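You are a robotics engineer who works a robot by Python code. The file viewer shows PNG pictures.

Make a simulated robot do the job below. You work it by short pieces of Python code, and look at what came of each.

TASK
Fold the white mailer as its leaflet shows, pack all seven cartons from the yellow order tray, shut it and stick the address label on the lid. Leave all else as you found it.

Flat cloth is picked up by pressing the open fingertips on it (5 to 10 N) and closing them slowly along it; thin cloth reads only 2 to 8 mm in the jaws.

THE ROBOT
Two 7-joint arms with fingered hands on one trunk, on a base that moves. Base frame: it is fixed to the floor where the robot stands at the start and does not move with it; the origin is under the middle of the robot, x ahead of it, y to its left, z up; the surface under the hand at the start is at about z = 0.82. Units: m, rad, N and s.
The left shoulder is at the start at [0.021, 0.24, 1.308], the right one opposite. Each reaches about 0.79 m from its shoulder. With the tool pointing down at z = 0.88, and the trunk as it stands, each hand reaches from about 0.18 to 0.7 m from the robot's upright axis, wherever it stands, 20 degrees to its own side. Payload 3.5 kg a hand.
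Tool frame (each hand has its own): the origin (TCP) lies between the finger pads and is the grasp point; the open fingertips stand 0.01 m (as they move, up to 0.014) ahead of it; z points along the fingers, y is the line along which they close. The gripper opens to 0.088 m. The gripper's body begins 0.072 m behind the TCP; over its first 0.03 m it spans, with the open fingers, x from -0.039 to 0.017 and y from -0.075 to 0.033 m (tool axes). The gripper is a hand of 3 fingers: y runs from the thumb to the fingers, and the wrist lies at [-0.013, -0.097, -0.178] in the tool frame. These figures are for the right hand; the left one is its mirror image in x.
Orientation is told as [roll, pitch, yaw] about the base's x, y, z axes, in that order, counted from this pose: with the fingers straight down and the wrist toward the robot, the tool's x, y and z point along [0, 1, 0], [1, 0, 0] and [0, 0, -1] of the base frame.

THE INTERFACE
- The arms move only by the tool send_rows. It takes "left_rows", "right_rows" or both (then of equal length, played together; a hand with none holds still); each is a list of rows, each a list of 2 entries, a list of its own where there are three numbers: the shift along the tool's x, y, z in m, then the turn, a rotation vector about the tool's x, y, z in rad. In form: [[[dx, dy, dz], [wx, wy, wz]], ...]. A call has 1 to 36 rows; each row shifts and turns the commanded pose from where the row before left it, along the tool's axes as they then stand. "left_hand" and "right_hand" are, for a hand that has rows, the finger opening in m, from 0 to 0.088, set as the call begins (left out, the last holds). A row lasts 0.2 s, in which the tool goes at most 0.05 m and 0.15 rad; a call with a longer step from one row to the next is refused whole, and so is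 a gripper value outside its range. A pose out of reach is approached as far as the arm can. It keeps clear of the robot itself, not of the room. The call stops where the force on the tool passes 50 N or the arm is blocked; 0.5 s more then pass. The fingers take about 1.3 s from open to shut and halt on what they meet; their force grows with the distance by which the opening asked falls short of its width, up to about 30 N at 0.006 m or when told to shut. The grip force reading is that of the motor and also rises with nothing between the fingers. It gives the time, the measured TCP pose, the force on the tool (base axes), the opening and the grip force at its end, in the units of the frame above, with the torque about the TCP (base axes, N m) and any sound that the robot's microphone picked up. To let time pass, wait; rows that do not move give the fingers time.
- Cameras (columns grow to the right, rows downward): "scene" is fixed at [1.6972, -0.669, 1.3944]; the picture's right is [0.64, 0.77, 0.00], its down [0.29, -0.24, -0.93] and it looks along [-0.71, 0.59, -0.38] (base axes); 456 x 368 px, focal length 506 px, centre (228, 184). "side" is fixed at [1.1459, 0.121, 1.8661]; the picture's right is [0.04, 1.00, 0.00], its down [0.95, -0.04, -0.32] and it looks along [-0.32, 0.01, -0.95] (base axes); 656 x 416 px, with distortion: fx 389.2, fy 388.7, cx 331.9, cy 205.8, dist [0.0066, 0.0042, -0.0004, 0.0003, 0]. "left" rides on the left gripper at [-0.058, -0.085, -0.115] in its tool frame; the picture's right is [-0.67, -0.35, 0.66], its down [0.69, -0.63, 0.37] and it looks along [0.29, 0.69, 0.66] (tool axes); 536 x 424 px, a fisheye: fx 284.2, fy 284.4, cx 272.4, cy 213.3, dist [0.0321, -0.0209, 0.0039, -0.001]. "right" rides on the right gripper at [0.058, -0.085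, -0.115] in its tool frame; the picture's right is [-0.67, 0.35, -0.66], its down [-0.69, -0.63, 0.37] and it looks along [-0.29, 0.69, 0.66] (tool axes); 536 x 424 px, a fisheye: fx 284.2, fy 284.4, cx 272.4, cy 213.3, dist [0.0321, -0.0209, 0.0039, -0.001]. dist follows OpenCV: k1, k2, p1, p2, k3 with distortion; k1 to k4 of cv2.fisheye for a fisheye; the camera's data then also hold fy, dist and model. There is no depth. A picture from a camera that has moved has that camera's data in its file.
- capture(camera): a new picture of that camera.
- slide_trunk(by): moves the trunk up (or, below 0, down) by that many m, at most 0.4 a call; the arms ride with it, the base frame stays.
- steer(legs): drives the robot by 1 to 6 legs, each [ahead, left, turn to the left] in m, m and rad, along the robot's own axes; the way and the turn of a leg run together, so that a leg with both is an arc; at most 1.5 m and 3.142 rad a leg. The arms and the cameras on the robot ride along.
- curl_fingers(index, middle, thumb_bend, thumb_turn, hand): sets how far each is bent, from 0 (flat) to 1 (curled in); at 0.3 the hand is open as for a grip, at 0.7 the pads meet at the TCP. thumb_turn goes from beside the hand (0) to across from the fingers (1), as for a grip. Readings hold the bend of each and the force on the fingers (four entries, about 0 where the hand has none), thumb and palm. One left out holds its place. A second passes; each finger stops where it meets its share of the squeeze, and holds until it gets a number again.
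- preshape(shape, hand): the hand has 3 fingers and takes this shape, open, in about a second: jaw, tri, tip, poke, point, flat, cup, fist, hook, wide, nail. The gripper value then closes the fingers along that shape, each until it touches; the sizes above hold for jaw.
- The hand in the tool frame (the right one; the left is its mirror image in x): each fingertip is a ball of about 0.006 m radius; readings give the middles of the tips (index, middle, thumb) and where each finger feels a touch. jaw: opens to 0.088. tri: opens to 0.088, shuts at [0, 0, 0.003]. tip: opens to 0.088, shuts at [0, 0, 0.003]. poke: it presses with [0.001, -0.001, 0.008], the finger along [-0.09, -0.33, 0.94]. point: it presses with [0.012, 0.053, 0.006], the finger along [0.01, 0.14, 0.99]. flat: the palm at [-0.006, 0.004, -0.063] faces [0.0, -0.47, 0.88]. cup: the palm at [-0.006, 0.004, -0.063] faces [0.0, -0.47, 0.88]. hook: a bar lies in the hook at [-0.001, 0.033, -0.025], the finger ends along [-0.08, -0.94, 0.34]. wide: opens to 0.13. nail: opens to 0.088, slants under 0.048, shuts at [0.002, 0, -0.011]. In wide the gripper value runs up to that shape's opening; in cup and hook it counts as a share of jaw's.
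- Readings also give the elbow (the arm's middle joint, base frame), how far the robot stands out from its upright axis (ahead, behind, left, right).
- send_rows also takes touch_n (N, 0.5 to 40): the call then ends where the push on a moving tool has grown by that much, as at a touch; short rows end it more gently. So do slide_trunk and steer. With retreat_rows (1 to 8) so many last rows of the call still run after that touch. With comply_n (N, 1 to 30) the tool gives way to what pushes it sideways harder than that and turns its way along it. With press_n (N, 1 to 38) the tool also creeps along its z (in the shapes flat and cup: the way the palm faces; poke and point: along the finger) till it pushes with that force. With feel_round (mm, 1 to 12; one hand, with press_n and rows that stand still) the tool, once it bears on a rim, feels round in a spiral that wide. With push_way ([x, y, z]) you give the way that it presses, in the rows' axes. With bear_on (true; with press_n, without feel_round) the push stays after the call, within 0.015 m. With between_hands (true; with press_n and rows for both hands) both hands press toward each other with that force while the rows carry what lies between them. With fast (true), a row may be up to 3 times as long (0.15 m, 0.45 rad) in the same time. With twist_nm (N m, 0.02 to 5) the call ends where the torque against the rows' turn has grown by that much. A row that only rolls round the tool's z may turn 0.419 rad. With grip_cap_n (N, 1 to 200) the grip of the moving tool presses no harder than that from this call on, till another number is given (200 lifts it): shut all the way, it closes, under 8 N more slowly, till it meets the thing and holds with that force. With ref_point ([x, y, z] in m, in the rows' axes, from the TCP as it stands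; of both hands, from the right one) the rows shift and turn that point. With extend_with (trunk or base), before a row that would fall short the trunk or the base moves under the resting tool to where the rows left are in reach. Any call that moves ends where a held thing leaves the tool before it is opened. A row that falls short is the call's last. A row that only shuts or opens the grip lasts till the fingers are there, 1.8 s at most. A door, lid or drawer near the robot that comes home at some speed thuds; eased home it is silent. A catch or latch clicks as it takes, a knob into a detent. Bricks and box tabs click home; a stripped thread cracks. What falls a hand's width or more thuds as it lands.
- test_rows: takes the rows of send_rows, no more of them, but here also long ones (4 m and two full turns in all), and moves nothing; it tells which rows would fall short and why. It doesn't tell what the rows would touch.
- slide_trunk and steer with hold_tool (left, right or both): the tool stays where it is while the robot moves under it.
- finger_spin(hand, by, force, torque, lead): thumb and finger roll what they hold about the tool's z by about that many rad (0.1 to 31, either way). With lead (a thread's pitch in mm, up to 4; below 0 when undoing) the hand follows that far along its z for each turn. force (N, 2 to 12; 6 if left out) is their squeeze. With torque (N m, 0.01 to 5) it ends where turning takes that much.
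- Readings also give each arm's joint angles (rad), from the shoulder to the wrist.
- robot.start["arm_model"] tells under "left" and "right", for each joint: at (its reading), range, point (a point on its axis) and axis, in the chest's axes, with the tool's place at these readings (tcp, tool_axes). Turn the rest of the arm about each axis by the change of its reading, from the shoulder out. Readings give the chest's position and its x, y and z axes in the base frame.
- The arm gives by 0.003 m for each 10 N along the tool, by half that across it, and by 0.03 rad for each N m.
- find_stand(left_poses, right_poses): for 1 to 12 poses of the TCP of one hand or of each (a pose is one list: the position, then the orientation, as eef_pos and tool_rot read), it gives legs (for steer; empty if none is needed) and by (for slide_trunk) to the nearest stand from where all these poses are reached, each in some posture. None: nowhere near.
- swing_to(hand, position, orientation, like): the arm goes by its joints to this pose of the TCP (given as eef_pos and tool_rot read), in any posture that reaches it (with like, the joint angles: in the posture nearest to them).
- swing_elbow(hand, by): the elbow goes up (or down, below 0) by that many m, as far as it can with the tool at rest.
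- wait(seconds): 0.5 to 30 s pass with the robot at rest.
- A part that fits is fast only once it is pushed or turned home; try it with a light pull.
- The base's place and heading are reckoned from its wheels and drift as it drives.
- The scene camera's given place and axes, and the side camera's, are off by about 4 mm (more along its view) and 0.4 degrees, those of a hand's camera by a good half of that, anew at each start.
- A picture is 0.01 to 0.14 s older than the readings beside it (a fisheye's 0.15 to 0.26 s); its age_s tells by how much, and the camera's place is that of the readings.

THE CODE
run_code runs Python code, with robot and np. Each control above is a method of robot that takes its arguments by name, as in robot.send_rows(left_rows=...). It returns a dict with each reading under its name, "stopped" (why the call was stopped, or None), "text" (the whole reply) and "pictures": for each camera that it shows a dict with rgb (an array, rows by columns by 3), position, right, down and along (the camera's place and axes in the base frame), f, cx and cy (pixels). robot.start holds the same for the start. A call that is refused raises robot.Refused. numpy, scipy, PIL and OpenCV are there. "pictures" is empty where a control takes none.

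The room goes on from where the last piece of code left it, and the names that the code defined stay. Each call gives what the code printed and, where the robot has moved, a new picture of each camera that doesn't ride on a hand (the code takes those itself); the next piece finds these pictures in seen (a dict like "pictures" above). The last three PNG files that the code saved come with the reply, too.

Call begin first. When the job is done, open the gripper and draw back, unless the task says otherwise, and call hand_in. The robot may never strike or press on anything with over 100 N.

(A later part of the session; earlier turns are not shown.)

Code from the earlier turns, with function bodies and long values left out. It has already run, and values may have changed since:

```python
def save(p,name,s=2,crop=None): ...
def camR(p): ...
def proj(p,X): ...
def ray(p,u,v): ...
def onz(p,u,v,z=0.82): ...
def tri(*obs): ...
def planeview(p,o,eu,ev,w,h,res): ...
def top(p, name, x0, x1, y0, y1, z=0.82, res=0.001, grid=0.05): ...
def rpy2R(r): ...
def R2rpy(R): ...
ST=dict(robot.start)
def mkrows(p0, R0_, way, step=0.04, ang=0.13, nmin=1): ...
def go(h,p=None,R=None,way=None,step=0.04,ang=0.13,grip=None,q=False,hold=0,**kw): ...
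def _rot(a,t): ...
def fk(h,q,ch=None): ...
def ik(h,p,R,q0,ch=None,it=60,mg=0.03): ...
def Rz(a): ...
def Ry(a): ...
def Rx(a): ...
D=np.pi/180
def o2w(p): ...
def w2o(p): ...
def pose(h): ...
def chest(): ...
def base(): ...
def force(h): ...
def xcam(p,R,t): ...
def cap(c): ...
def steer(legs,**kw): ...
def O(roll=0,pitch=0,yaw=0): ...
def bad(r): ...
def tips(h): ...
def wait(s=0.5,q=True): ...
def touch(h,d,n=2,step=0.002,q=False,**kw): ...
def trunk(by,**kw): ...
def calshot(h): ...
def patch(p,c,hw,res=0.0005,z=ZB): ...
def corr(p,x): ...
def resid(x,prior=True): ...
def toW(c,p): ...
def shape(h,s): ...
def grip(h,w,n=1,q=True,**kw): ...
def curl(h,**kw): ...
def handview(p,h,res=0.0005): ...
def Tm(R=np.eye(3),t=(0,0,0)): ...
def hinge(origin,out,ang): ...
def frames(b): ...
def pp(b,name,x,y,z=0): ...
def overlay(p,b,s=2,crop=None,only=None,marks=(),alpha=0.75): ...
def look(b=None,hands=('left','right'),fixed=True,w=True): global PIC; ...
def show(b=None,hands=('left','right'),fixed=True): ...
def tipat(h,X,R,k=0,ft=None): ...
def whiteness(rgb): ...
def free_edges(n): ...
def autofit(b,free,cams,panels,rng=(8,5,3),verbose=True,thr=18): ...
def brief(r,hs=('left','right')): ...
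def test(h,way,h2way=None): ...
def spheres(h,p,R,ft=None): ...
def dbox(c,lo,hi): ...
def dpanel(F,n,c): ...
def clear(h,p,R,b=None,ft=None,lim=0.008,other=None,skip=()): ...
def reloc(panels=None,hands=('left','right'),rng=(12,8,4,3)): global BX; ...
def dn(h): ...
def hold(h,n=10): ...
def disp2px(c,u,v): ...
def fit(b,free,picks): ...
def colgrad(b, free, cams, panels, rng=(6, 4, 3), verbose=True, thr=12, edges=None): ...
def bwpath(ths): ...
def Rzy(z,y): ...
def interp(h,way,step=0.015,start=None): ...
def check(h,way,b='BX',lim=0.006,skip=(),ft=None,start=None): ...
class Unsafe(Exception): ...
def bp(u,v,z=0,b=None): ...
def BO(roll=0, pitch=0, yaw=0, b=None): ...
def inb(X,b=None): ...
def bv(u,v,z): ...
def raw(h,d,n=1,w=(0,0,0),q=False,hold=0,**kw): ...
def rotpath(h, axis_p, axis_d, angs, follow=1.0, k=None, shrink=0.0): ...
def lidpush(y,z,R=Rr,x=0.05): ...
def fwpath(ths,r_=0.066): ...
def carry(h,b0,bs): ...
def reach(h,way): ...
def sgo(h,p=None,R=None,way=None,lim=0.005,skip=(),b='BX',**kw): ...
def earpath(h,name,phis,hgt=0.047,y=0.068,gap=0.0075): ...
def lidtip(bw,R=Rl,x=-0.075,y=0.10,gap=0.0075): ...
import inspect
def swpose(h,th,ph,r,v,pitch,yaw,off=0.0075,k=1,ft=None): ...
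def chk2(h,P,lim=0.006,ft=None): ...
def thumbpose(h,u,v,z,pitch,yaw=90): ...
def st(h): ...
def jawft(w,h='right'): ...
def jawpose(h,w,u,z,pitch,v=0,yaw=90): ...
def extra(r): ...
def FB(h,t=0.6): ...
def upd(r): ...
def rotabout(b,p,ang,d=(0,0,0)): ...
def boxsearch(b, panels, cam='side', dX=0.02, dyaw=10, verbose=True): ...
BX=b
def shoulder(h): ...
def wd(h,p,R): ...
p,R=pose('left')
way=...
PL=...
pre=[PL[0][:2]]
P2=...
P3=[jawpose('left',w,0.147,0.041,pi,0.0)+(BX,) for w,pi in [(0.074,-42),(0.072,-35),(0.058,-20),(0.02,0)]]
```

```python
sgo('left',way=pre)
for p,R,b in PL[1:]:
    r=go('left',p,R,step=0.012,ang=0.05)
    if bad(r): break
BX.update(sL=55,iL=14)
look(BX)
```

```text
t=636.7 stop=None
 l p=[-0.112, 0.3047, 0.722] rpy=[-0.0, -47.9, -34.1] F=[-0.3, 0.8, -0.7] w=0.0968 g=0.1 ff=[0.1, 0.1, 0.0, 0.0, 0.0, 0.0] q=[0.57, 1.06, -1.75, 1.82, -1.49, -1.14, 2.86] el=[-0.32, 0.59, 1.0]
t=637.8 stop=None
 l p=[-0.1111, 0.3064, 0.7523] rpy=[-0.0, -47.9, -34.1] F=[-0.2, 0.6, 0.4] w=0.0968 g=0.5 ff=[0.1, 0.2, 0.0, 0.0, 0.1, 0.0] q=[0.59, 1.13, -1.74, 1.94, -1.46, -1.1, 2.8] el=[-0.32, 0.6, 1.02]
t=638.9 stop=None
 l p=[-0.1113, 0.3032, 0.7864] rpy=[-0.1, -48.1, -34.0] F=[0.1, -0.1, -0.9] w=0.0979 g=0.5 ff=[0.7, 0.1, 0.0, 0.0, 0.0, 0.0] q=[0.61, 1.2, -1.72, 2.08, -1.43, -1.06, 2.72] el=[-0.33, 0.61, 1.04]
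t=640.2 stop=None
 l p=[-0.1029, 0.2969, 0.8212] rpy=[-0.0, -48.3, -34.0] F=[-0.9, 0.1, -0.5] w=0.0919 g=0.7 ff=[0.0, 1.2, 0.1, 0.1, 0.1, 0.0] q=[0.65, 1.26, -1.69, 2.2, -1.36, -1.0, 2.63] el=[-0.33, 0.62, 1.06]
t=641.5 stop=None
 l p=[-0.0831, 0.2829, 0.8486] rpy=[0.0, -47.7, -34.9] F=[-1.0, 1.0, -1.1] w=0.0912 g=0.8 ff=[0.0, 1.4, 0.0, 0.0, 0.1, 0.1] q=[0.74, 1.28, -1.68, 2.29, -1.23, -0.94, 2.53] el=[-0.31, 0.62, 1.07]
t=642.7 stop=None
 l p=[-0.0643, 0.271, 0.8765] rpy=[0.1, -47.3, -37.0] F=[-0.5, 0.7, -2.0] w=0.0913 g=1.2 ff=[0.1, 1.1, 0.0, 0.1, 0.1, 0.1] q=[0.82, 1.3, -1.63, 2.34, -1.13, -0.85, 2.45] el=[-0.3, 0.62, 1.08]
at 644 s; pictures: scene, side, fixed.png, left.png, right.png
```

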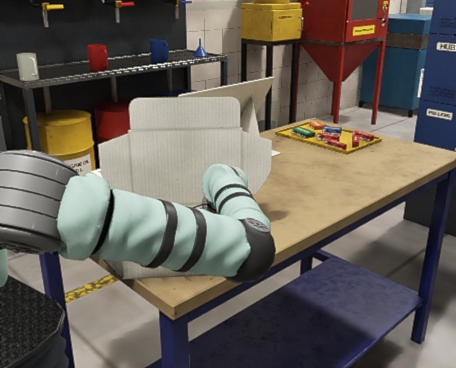

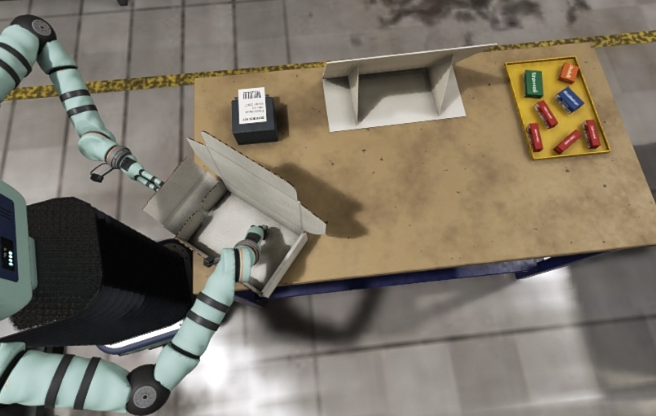

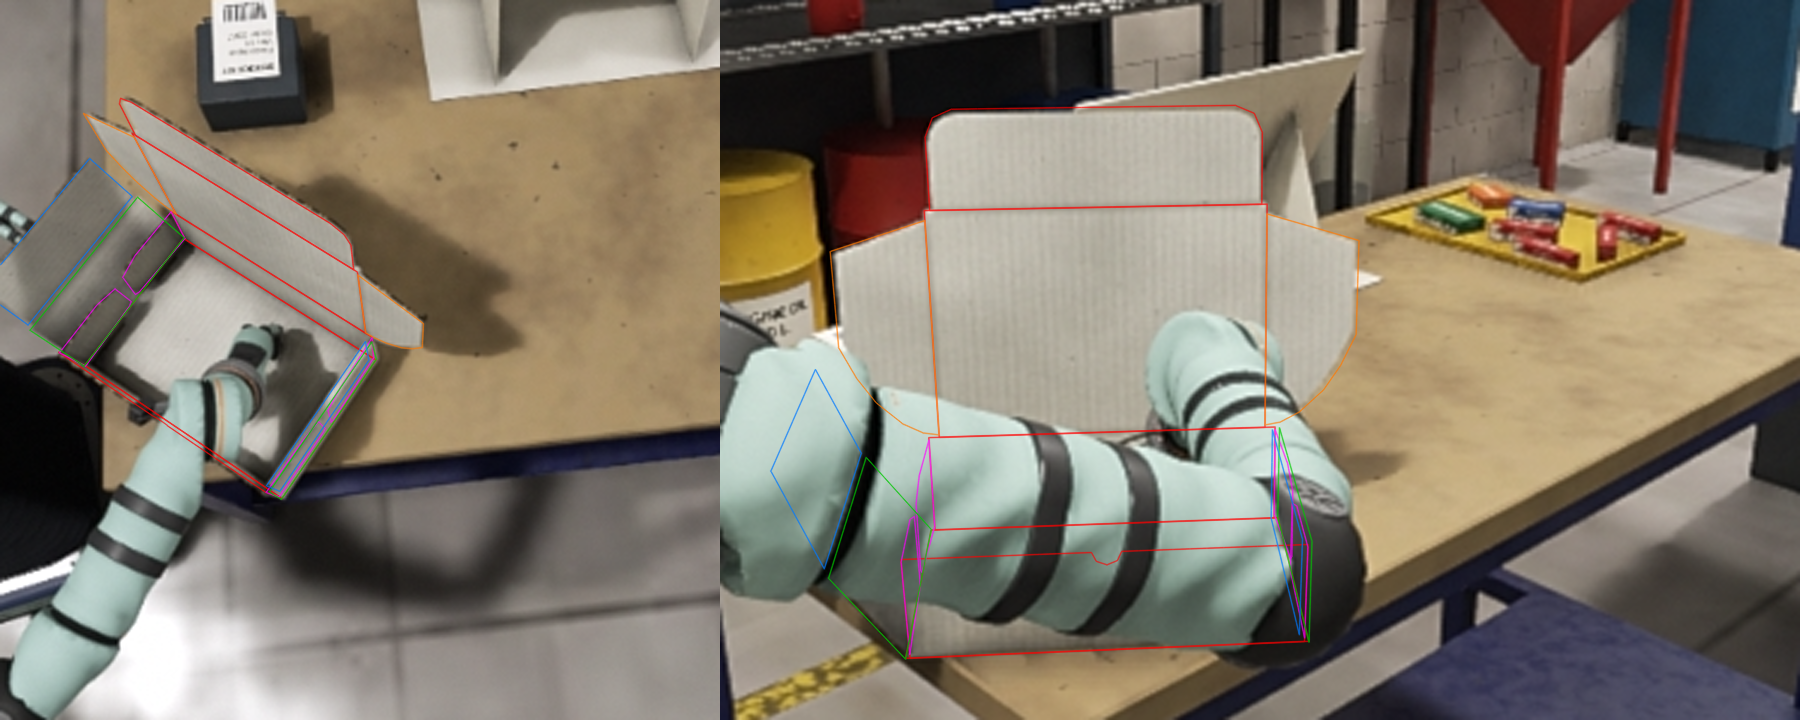

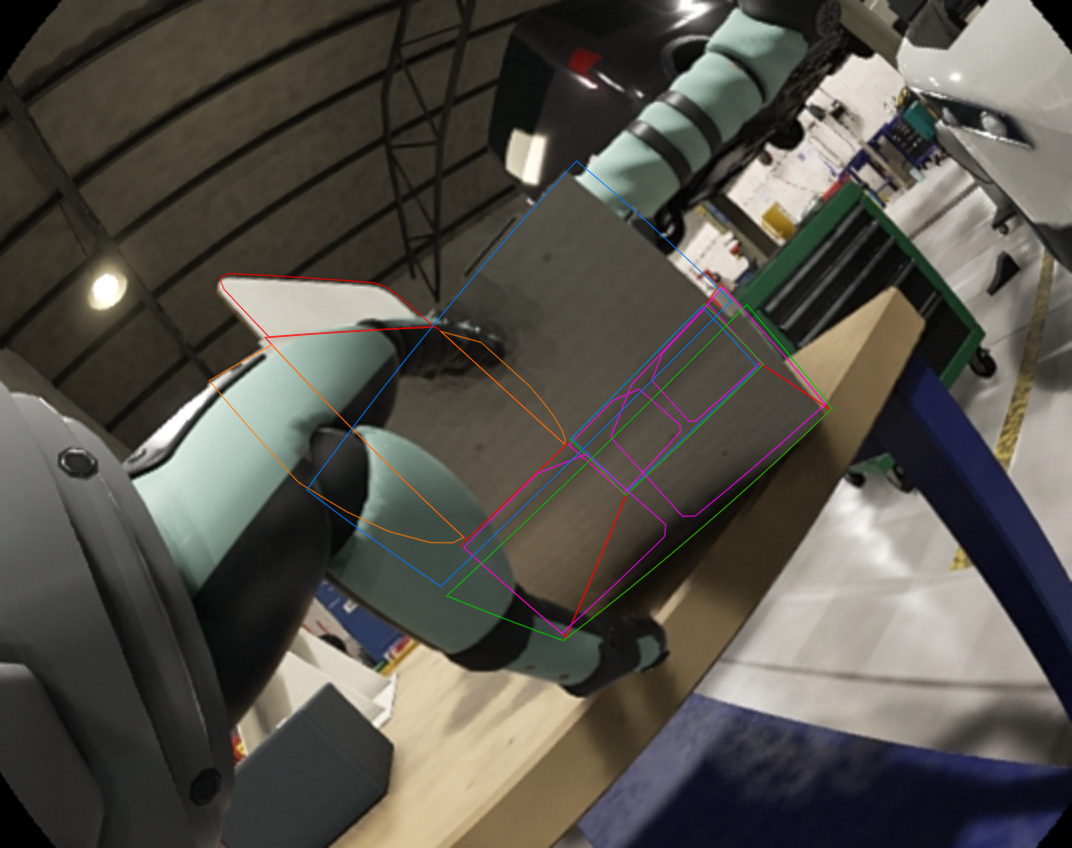

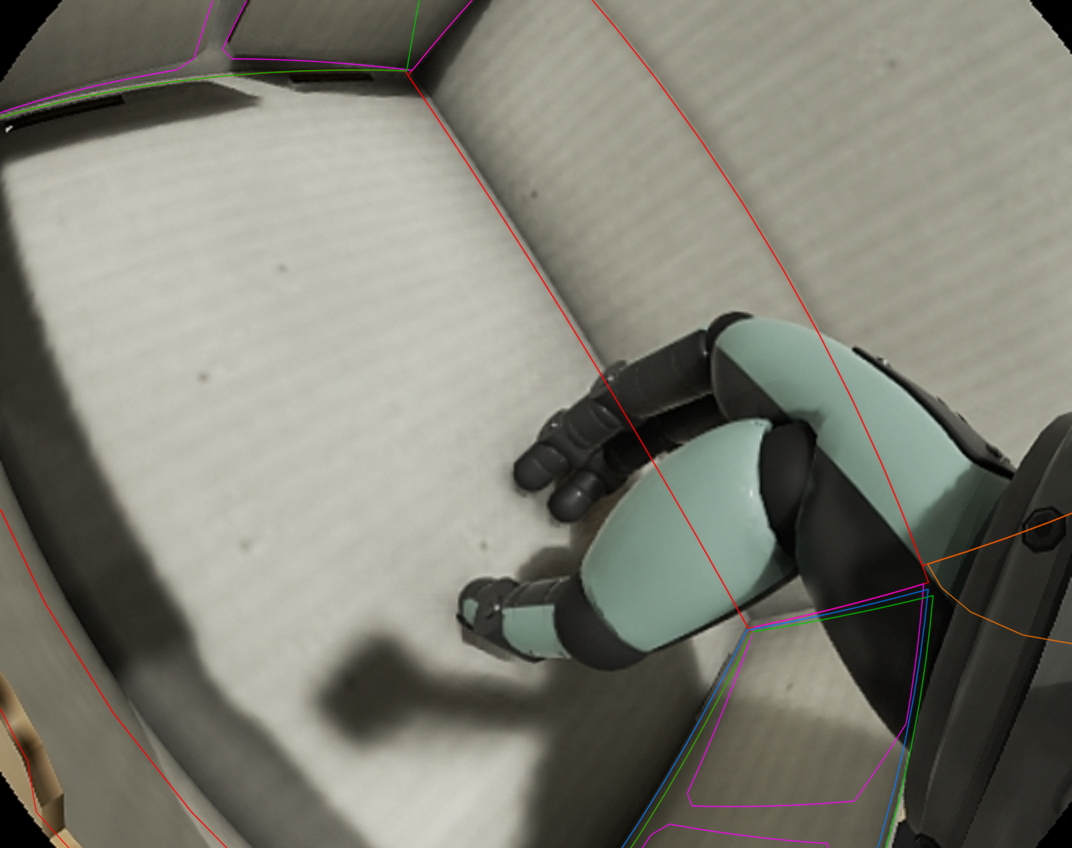

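```python
P2=[swpose('left',th,0,0.052,0,pi,ya) for th,pi,ya in [(75,-46,90),(88,-45,90)]]+[swpose('left',88,ph,0.053,0,pi,90) for ph,pi in [(15,-45),(30,-45),(45,-45),(58,-44)]]
chk2('left',P2)
for p,R,b in P2:
    r=go('left',p,R,step=0.008,ang=0.05)
    if bad(r) or max(ST['left_finger forces'])>5: break
st('left')
BX.update(sL=90,iL=52)
look(BX)
```

```text
75 0 {'midT/iL': 0} mid [-0.181, -0.0, 0.132] thumb [-0.253, -0.005, 0.04]
88 0 {'midT/iL': 0} mid [-0.15, -0.0, 0.138] thumb [-0.224, -0.005, 0.047]
88 15 {'idxT/iL': 6, 'midT/iL': 0} mid [-0.136, -0.0, 0.14] thumb [-0.21, -0.005, 0.049]
88 30 {'idxT/iL': 3, 'midT/iL': 0} mid [-0.121, -0.0, 0.137] thumb [-0.195, -0.005, 0.046]
88 45 {'idxT/iL': 0, 'midT/iL': 0} mid [-0.108, -0.0, 0.13] thumb [-0.182, -0.005, 0.039]
88 58 {'idxT/iL': -2, 'midT/iL': 0} mid [-0.098, 0.0, 0.122] thumb [-0.174, -0.005, 0.032]
t=645.0 stop=None
 l p=[-0.0316, 0.2571, 0.885] rpy=[0.1, -46.4, -39.0] F=[-0.8, 0.6, 0.2] w=0.0923 g=0.5 ff=[0.1, 1.0, 0.0, 0.0, 0.1, 0.0] q=[0.9, 1.24, -1.59, 2.3, -1.03, -0.75, 2.4] el=[-0.27, 0.62, 1.09]
t=646.3 stop=None
 l p=[-0.0091, 0.2399, 0.8932] rpy=[-0.2, -44.7, -38.9] F=[-0.8, 1.7, 0.7] w=0.0988 g=0.5 ff=[0.0, 0.8, 0.0, 0.0, 0.0, 0.0] q=[1.0, 1.18, -1.6, 2.28, -0.84, -0.74, 2.29] el=[-0.25, 0.61, 1.09]
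t=647.2 stop=None
 l p=[0.0013, 0.2283, 0.8943] rpy=[0.3, -44.9, -39.2] F=[-0.8, 0.7, 1.2] w=0.1019 g=0.2 ff=[0.0, 1.0, 0.1, 0.0, 0.0, 0.0] q=[1.02, 1.13, -1.59, 2.25, -0.79, -0.74, 2.25] el=[-0.24, 0.6, 1.08]
t=648.1 stop=None
 l p=[0.0135, 0.2223, 0.8912] rpy=[-0.5, -45.4, -38.5] F=[-1.4, 1.0, 0.1] w=0.1020 g=0.3 ff=[0.0, 1.2, 0.0, 0.0, 0.1, 0.0] q=[1.05, 1.09, -1.6, 2.21, -0.78, -0.75, 2.28] el=[-0.22, 0.59, 1.07]
t=649.1 stop=None
 l p=[0.0234, 0.2113, 0.8854] rpy=[0.6, -45.3, -39.5] F=[-1.1, 0.6, 2.5] w=0.1020 g=0.8 ff=[0.1, 2.5, 0.0, 0.0, 0.0, 0.1] q=[1.06, 1.04, -1.6, 2.16, -0.76, -0.75, 2.25] el=[-0.21, 0.58, 1.07]
t=650.0 stop=None
 l p=[0.0306, 0.2077, 0.8764] rpy=[-0.3, -44.1, -39.1] F=[-2.5, 0.2, 2.1] w=0.1032 g=1.5 ff=[1.7, 1.4, 0.0, 0.1, 0.1, 0.0] q=[1.07, 1.01, -1.6, 2.12, -0.74, -0.73, 2.25] el=[-0.2, 0.57, 1.07]
  tips [[-0.1067, -0.0126, 0.1143], [-0.0969, 0.0075, 0.122], [-0.1813, -0.003, 0.0232]] bend [0.1, 0.05, 0.32, 1.0] ff [1.7, 1.4, 0.0, 0.1, 0.1, 0.0] F [-2.1 -1.4  2.1]
at 650 s; pictures: scene, side, fixed.png, left.png, right.png
```

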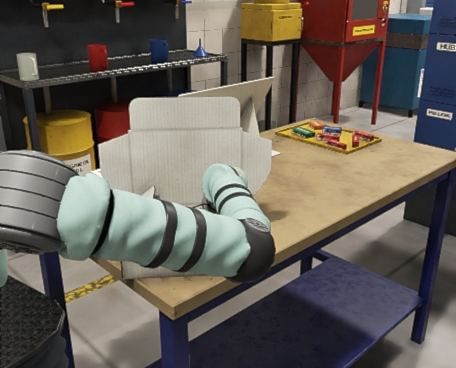

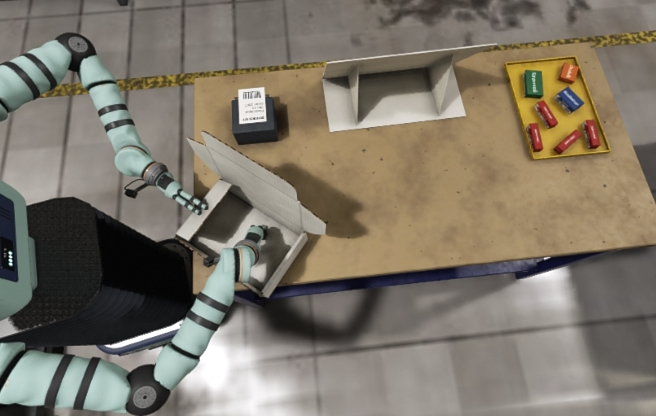

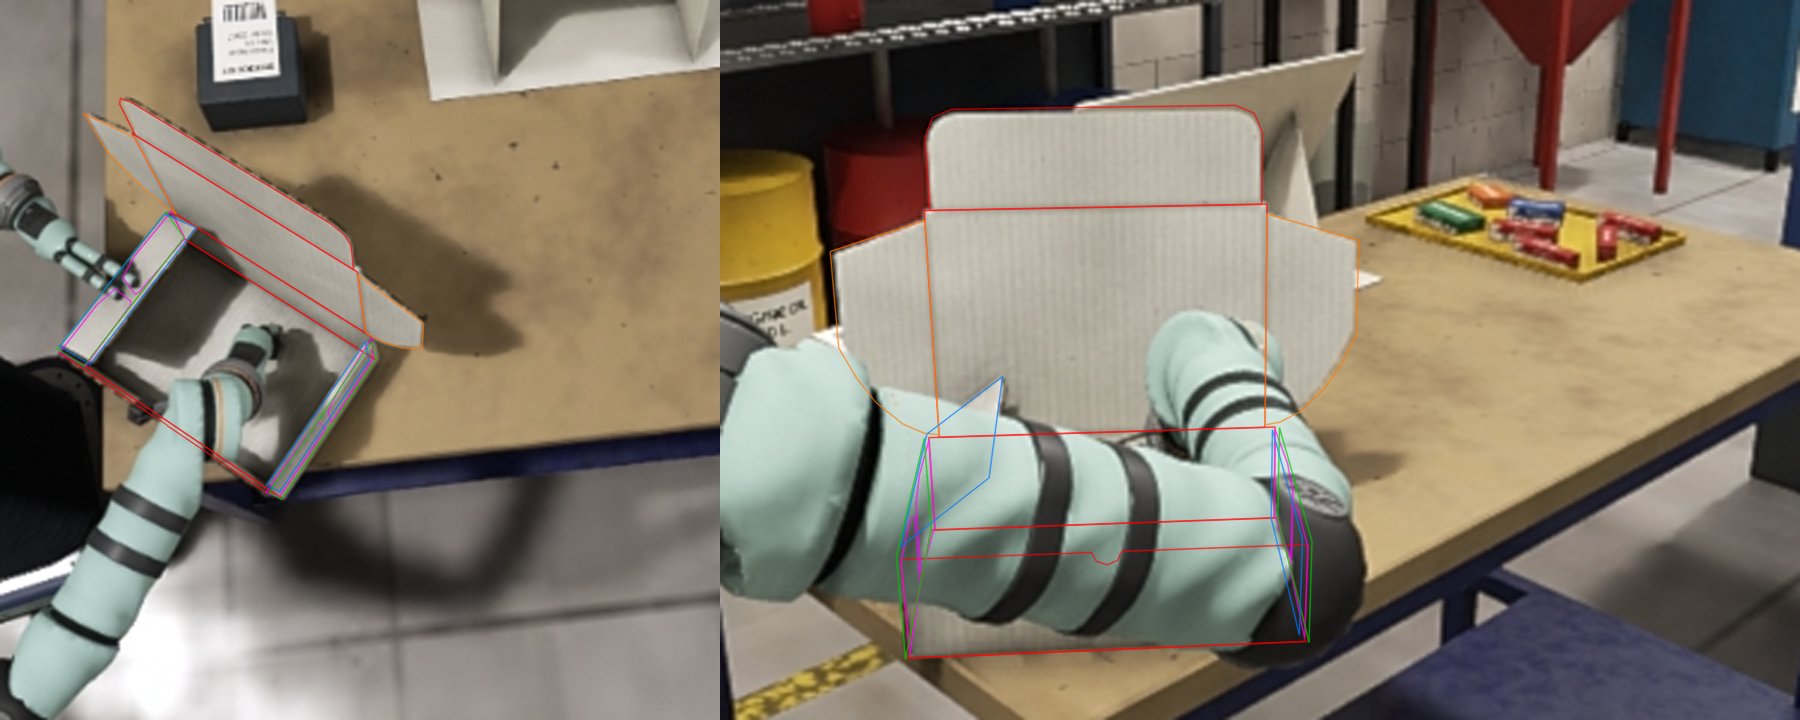

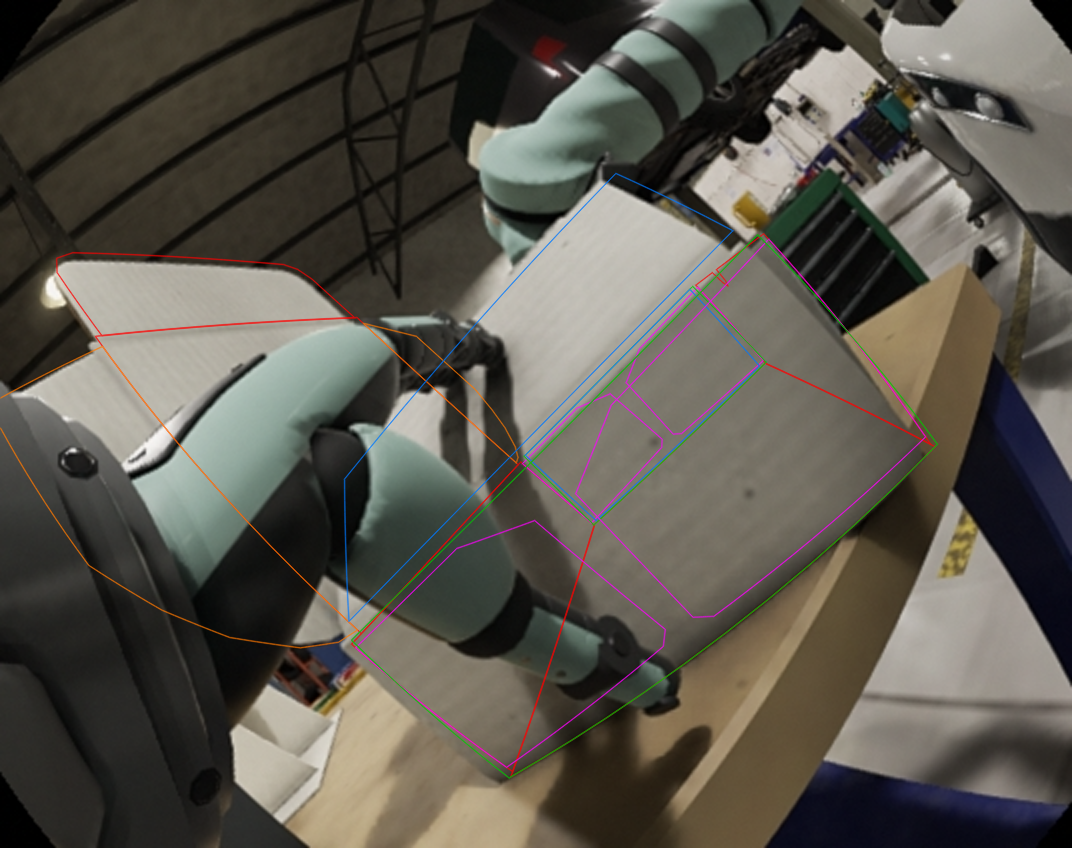

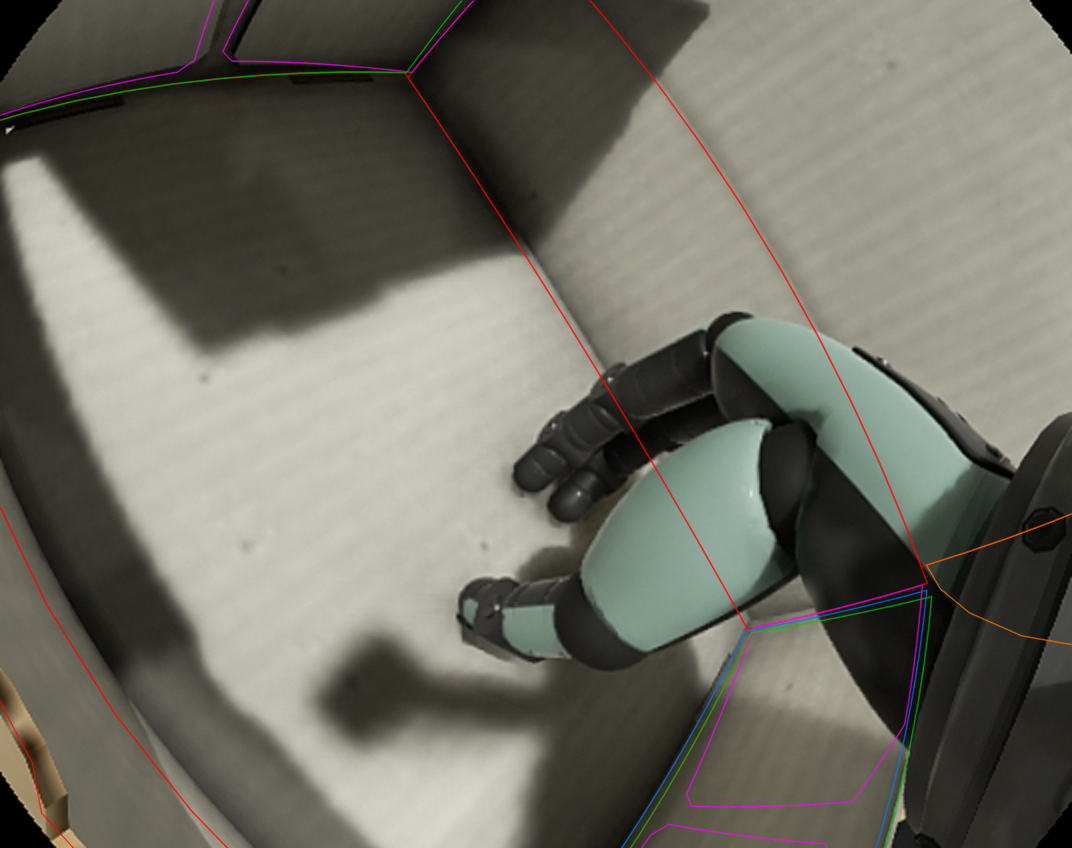

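```python
p,R=jawpose('left',0.086,0.160,0.042,-46,0.0)
go('left',p,R,step=0.008,grip=0.086,hold=3,grip_cap_n=20); st('left')
for w,pi,u in [(0.076,-42,0.150),(0.072,-35,0.1475)]:
    p,R=jawpose('left',w,u,0.041,pi,0.0)
    r=go('left',p,R,step=0.003,ang=0.04,grip=w,hold=1,q=True); print(w,pi,r['stopped'],ST['left_gripper_width'],ST['left_joint angles']); st('left')
    if bad(r): break
BX.update(sL=90,iL=90)
look(BX)
```

```text
t=652.6 stop=None
 l p=[0.0505, 0.1972, 0.8996] rpy=[-0.1, -45.4, -38.8] F=[-1.8, 1.3, 0.9] w=0.0838 g=0.1 ff=[0.1, 1.6, 0.0, 0.0, 0.0, 0.0] q=[1.11, 0.98, -1.56, 2.11, -0.66, -0.72, 2.22] el=[-0.19, 0.57, 1.07]
  tips [[-0.0885, -0.006, 0.1205], [-0.0828, 0.009, 0.1214], [-0.1601, -0.0002, 0.0429]] bend [0.23, 0.21, 0.33, 0.98] ff [0.1, 1.6, 0.0, 0.0, 0.0, 0.0] F [-2.2 -0.1  0.9]
0.076 -42 None 0.0771 [1.199, 0.953, -1.623, 2.089, -0.541, -0.73, 2.18]
  tips [[-0.0842, -0.0042, 0.0975], [-0.0829, 0.01, 0.0985], [-0.1442, -0.0002, 0.0436]] bend [0.35, 0.36, 0.37, 0.99] ff [1.7, 0.0, 0.0, 0.1, 3.5, 0.1] F [-4.8 -0.1  3.9]
0.072 -35 None 0.0683 [1.319, 0.934, -1.695, 2.089, -0.316, -0.728, 2.079]
  tips [[-0.0793, -0.005, 0.0882], [-0.0781, 0.0087, 0.0895], [-0.1444, 0.0003, 0.0433]] bend [0.37, 0.38, 0.42, 0.99] ff [1.5, 0.5, 0.0, 0.1, 2.9, 0.0] F [-3.1  0.2  2.7]
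at 656 s; pictures: scene, side, fixed.png, left.png, right.png
```

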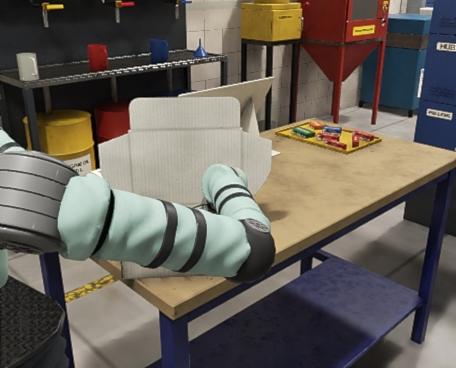

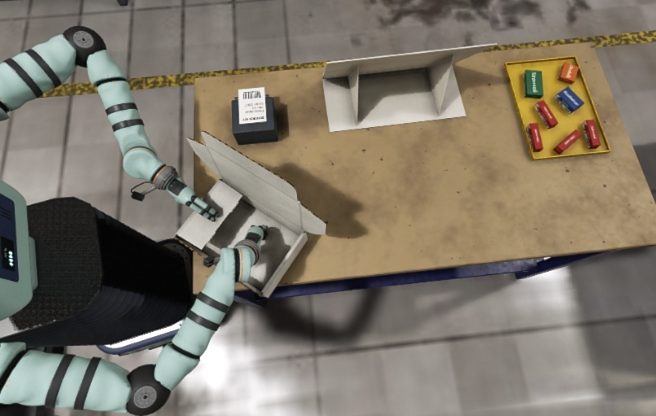

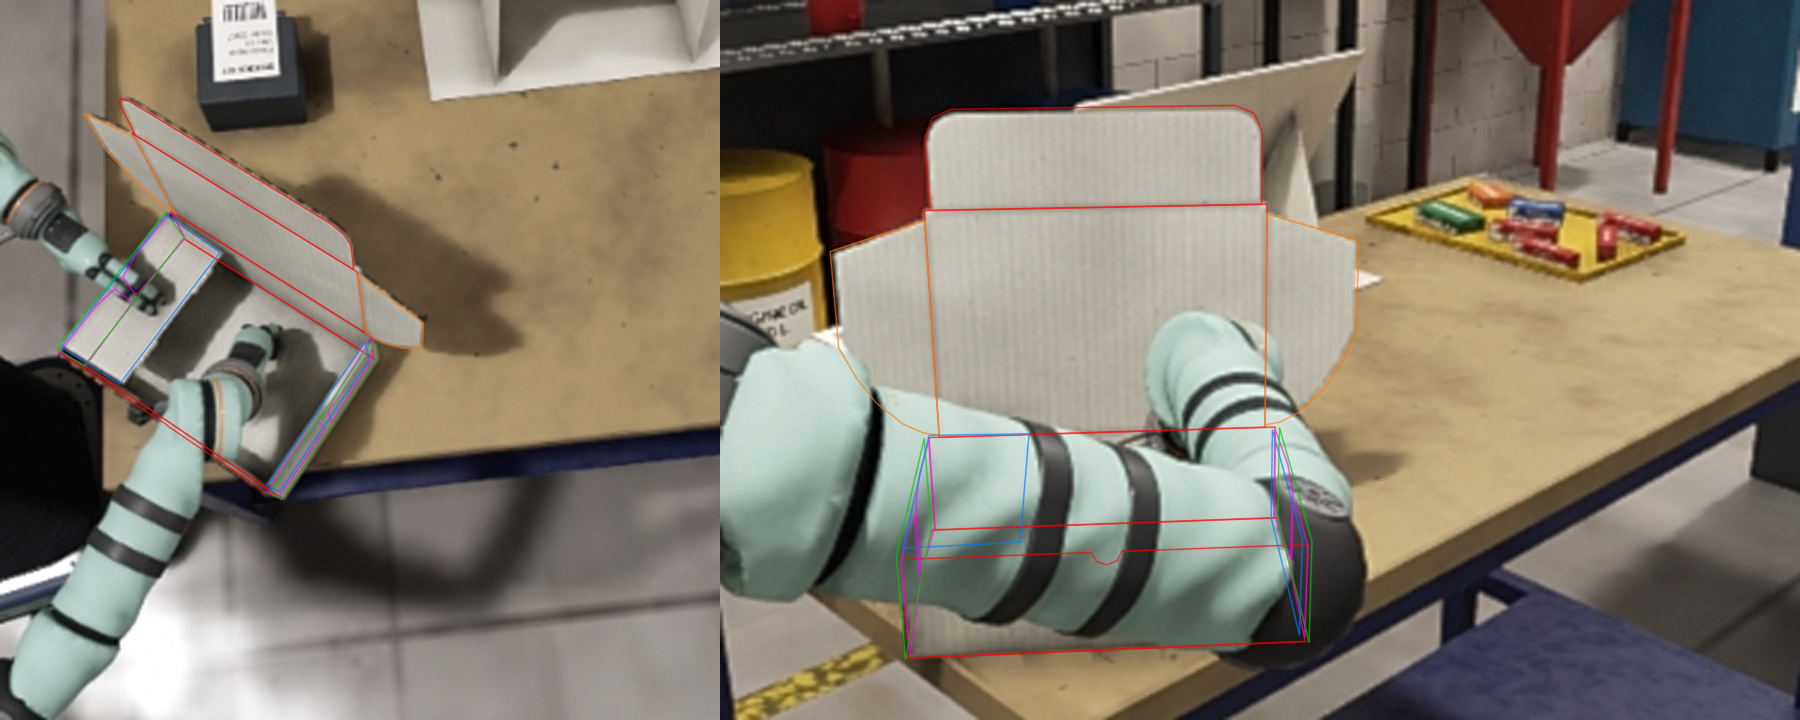

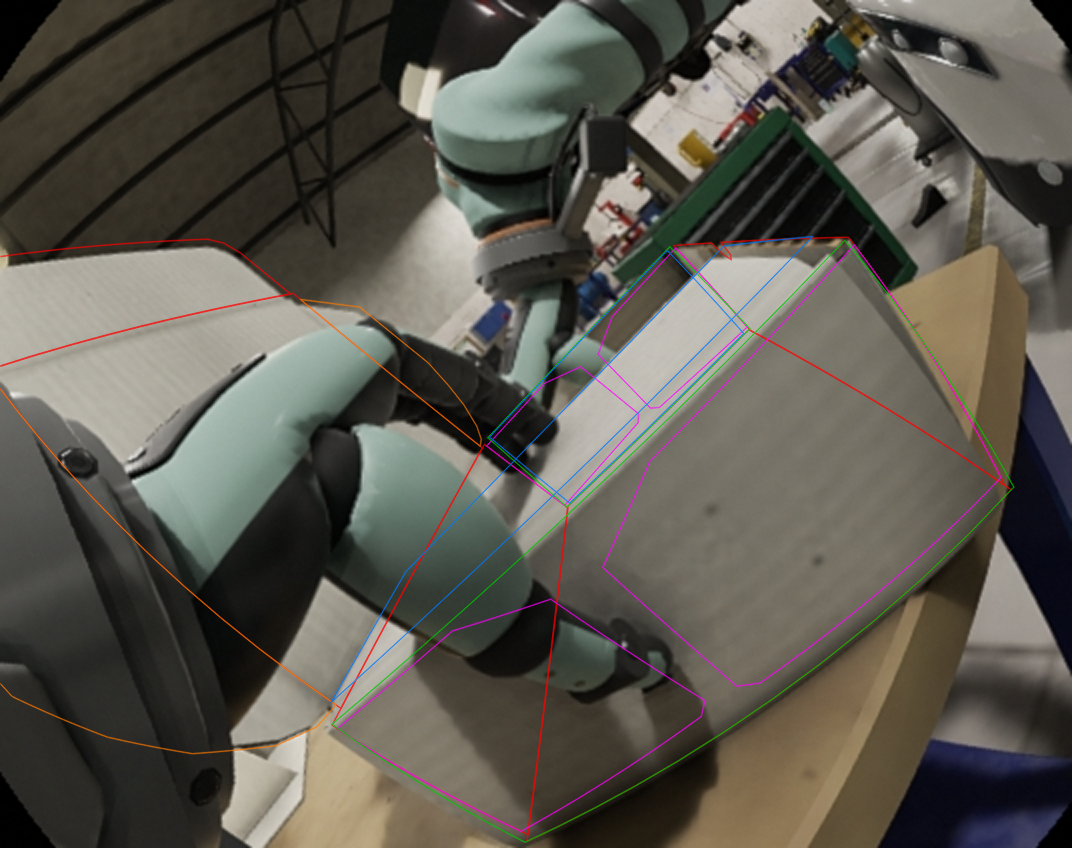

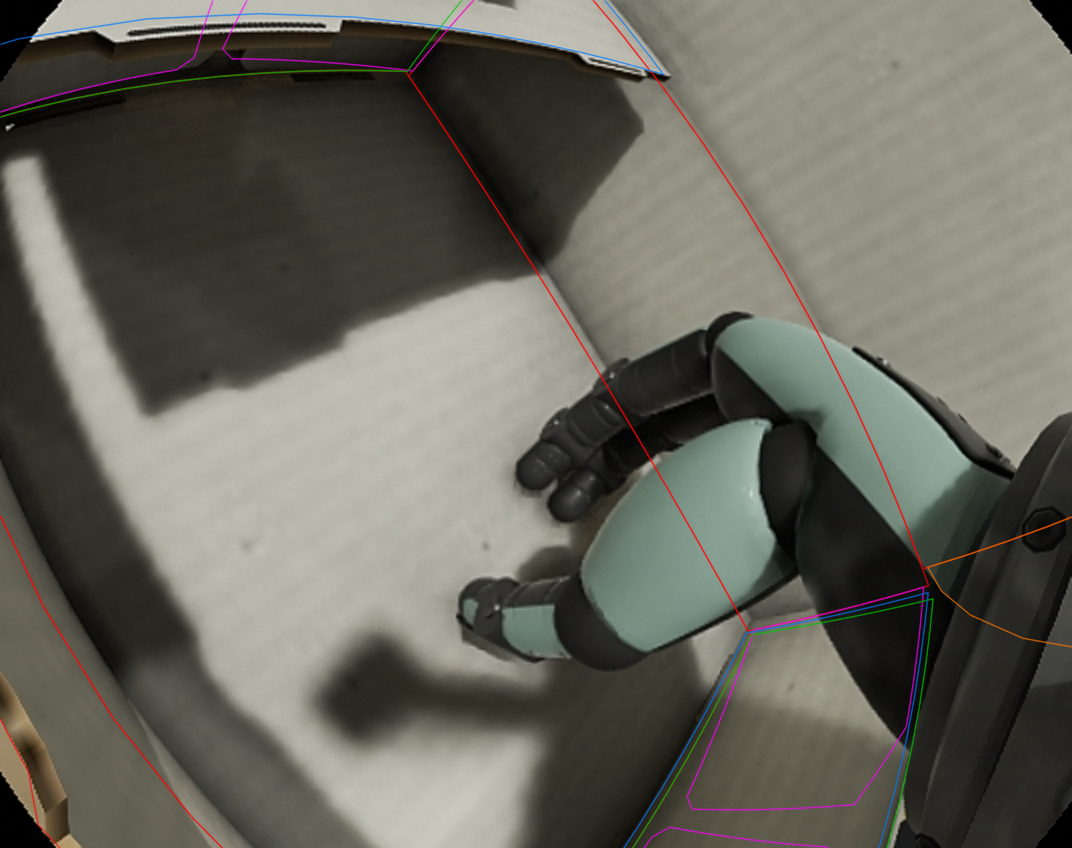

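```python
u=0.148
for w,pi in [(0.066,-27),(0.058,-20),(0.049,-14),(0.040,-9),(0.031,-5),(0.022,-2)]:
    p,R=jawpose('left',w+0.002,u,0.041,pi,0.0)
    r=go('left',p,R,step=0.003,ang=0.04,grip=w,hold=3,q=True); f=Rz(-BX['yaw']*D)@force('left'); print(w,pi,round(u,4),r['stopped'],ST['left_gripper_width']); st('left')
    if bad(r) or np.linalg.norm(f)>14: break
    u+=float(np.clip((-f[0]-2.5)*0.0004,-0.0015,0.0015))
BX.update(sL=90,iL=158)
look(BX,fixed=False)
```

```text
0.066 -27 0.148 None 0.0654
  tips [[-0.0758, -0.0042, 0.0763], [-0.0759, 0.0098, 0.0767], [-0.1429, -0.0002, 0.0428]] bend [0.4, 0.39, 0.42, 0.99] ff [1.8, 0.2, 0.1, 0.0, 3.6, 0.0] F [-2.9 -1.4  1.9]
0.058 -20 0.1482 None 0.057
  tips [[-0.0778, -0.0059, 0.0648], [-0.0779, 0.0086, 0.0644], [-0.1428, -0.0007, 0.0411]] bend [0.43, 0.43, 0.45, 1.0] ff [1.1, 0.6, 0.1, 0.0, 2.6, 0.1] F [-0.6  0.3  2.7]
0.049 -14 0.1474 None 0.0467
  tips [[-0.0887, -0.0037, 0.0554], [-0.0886, 0.0098, 0.0565], [-0.1469, -0.0, 0.0428]] bend [0.48, 0.48, 0.51, 1.0] ff [1.8, 0.8, 0.0, 0.0, 3.7, 0.0] F [-1.6 -0.9  0.6]
0.04 -9 0.147 None 0.0374
  tips [[-0.0957, -0.0059, 0.048], [-0.0938, 0.0085, 0.048], [-0.1452, -0.0008, 0.0404]] bend [0.52, 0.52, 0.54, 1.0] ff [1.7, 0.6, 0.0, 0.1, 5.0, 0.0] F [-4.3  1.3  2.6]
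0.031 -5 0.1478 None 0.0277
  tips [[-0.1029, -0.0046, 0.0451], [-0.1017, 0.0087, 0.0454], [-0.1438, -0.0002, 0.0418]] bend [0.56, 0.55, 0.58, 1.0] ff [1.5, 0.2, 0.0, 0.1, 2.9, 0.0] F [-2.4 -0.7  2.9]
0.022 -2 0.1477 None 0.0228
  tips [[-0.113, -0.0067, 0.041], [-0.112, 0.007, 0.0413], [-0.1444, -0.0019, 0.041]] bend [0.6, 0.6, 0.61, 1.0] ff [1.8, 0.5, 0.0, 0.1, 3.4, 0.1] F [-1.5 -0.4  1.3]
at 667 s; pictures: scene, side, left.png, right.png
```

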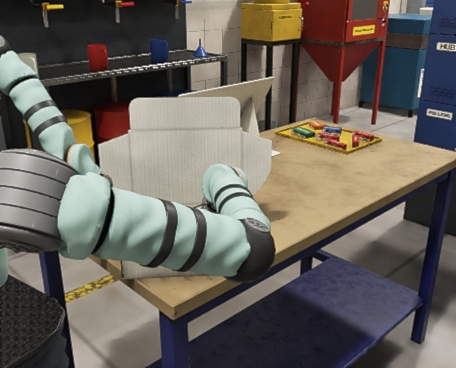

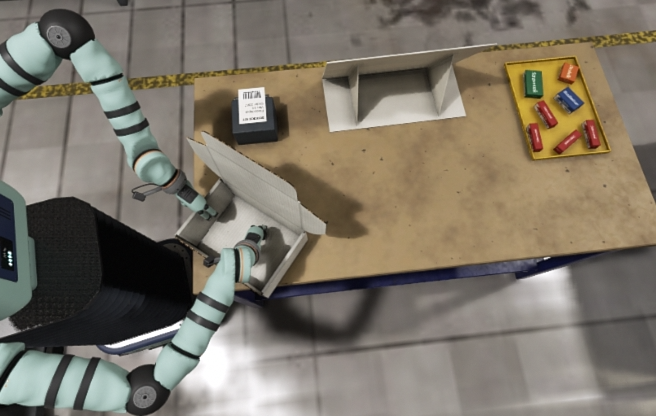

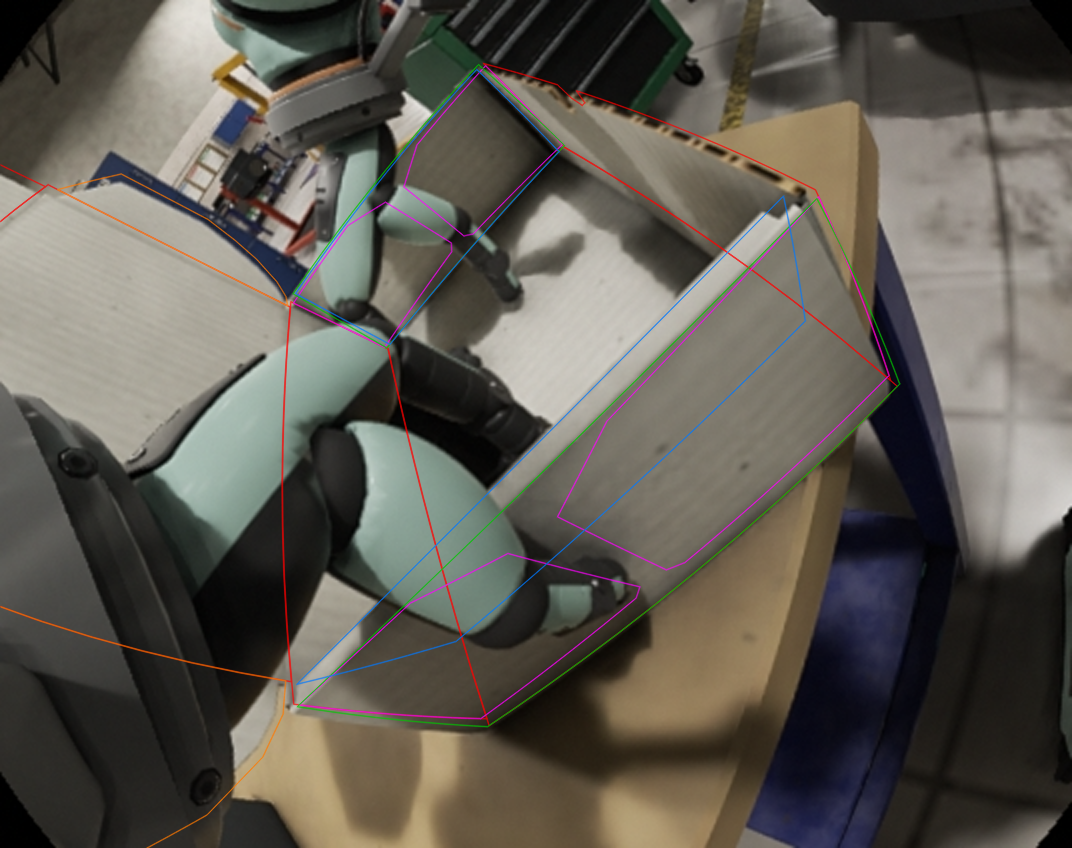

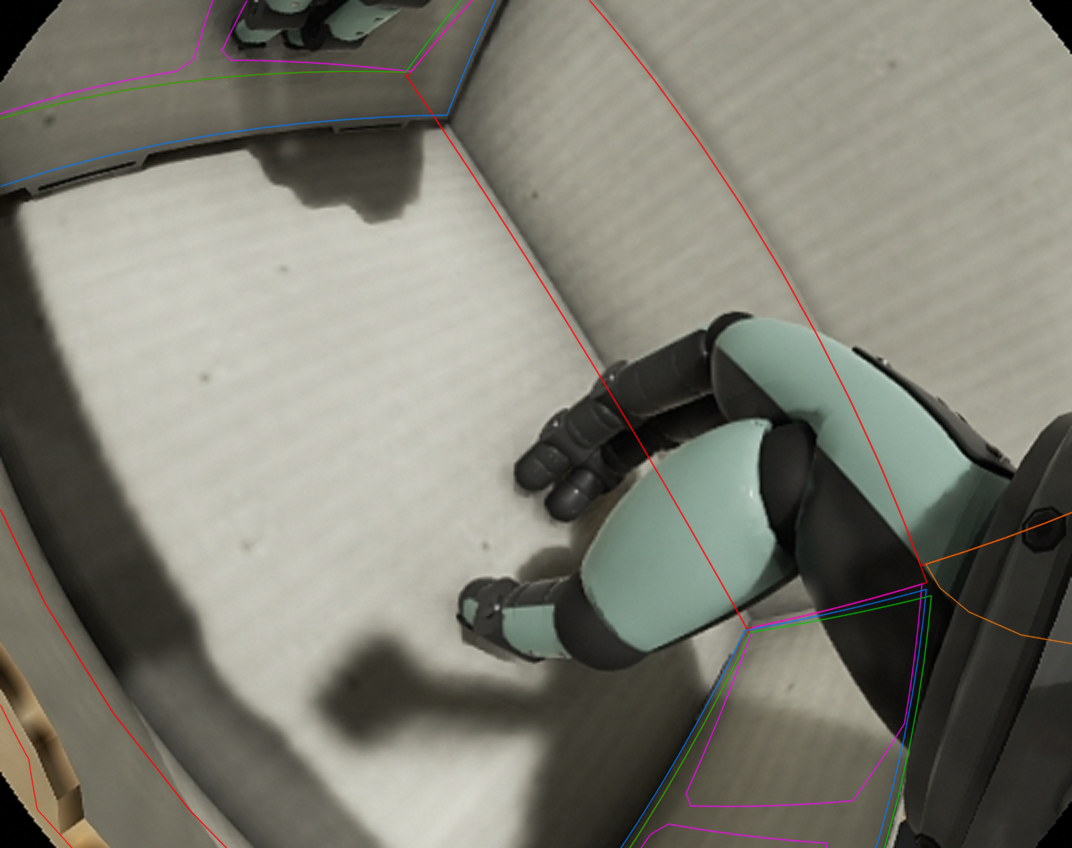

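```python
print(inb(pose('left')[0]))
r=go('left',bp(-0.1315,0,0.041),BO(0,0,-90),step=0.002,ang=0.04,grip=0.0,hold=6,q=True,grip_cap_n=200); print(ST['left_gripper_width'],ST['left_grasp_force']); st('left')
for i in range(10):
    f=FB('left',1.0); print(i,ST['time_s'],ST['left_gripper_width'],f); st('left')
    if ST['left_gripper_width']<0.0118 and abs(f[0])<3: break
    d=np.array([np.clip((f[0]+1.0)*0.0005,-0.0015,0.0015),np.clip(f[1]*0.0002,-0.001,0.001),np.clip(f[2]*0.0002,-0.001,0.001)])
    raw('left',bv(*d),n=2,q=True,hold=3)
BX.update(iL=180)
look(BX,fixed=False)
save(PIC['right'],'a.png',6,(0,0,296,130))
```

```text
[-0.13   -0.0016  0.0435]
0.0188 30.1
  tips [[-0.1153, -0.0034, 0.0403], [-0.114, 0.0089, 0.0417], [-0.1433, -0.0006, 0.0412]] bend [0.63, 0.63, 0.63, 1.0] ff [15.7, 7.7, 0.1, 0.0, 26.3, 0.1] F [-3.9 -3.6  6.3]
0 669.5 0.0187 [-3.2 -3.3  7.4]
  tips [[-0.116, -0.0037, 0.04], [-0.1162, 0.0087, 0.0416], [-0.1432, -0.0005, 0.0412]] bend [0.63, 0.63, 0.63, 1.0] ff [15.2, 8.7, 0.0, 0.0, 26.7, 0.0] F [-2.5 -4.4  7.1]
1 671.8 0.0189 [ 0.8 -2.9  4.3]
  tips [[-0.1163, -0.0039, 0.0416], [-0.1152, 0.0098, 0.0423], [-0.1427, 0.0007, 0.0422]] bend [0.63, 0.63, 0.63, 1.0] ff [16.9, 9.9, 0.0, 0.0, 25.7, 0.0] F [ 0.7 -2.9  4. ]
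2 674.0 0.0189 [-1.6 -2.   2. ]
  tips [[-0.1182, -0.0057, 0.0423], [-0.1155, 0.008, 0.0445], [-0.1435, -0.0008, 0.0422]] bend [0.64, 0.65, 0.63, 1.0] ff [15.5, 7.5, 0.0, 0.0, 24.8, 0.1] F [-2.3 -0.8  2.6]
3 676.5 0.0181 [-1.8 -1.4  2.1]
  tips [[-0.1189, -0.0066, 0.0418], [-0.1176, 0.0082, 0.0448], [-0.1437, -0.0006, 0.0423]] bend [0.65, 0.66, 0.63, 1.0] ff [15.1, 7.0, 0.1, 0.0, 24.3, 0.0] F [-1.6 -1.7  2.4]
4 678.9 0.0179 [-3.7 -1.   0. ]
  tips [[-0.1197, -0.0061, 0.0424], [-0.1208, 0.008, 0.0452], [-0.1437, -0.0008, 0.0426]] bend [0.67, 0.68, 0.63, 1.0] ff [12.9, 6.6, 0.0, 0.1, 23.4, 0.1] F [-4.3 -0.6  1. ]
5 681.0 0.0178 [-1.2  1.8  0. ]
  tips [[-0.1201, -0.0051, 0.0414], [-0.1212, 0.009, 0.0442], [-0.1441, 0.0002, 0.0416]] bend [0.67, 0.68, 0.63, 1.0] ff [13.1, 7.5, 0.0, 0.0, 21.9, 0.1] F [-1.7  2.5  0.2]
6 683.5 0.0174 [-2.5 -0.   0. ]
  tips [[-0.1208, -0.0048, 0.0417], [-0.1218, 0.0092, 0.044], [-0.1437, 0.0003, 0.0423]] bend [0.67, 0.69, 0.63, 1.0] ff [12.1, 6.7, 0.0, 0.1, 21.6, 0.0] F [-2.6  1.1 -0.7]
7 685.7 0.0159 [-2.7  0.6 -0.3]
  tips [[-0.1224, -0.0075, 0.0429], [-0.1225, 0.0079, 0.0447], [-0.1427, -0.0007, 0.0424]] bend [0.68, 0.69, 0.64, 1.0] ff [12.1, 6.5, 0.0, 0.2, 21.5, 0.1] F [-3.   0.2 -0.3]
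8 688.2 0.0094 [-3.   1.4  0.5]
  tips [[-0.1257, -0.0076, 0.0419], [-0.1253, 0.0086, 0.0433], [-0.1413, 0.0011, 0.0415]] bend [0.69, 0.71, 0.67, 1.0] ff [13.9, 8.4, 0.0, 0.0, 25.1, 0.0] F [-2.7  2.2 -0.7]
9 690.7 0.0096 [-2.   2.6  0.3]
  tips [[-0.1271, -0.0058, 0.0416], [-0.1268, 0.0082, 0.043], [-0.1426, -0.0013, 0.0415]] bend [0.7, 0.7, 0.67, 1.0] ff [12.8, 9.4, 0.0, 0.1, 23.6, 0.0] F [-1.9  2.7  0.9]
at 691 s; pictures: scene, side, left.png, right.png, a.png
```

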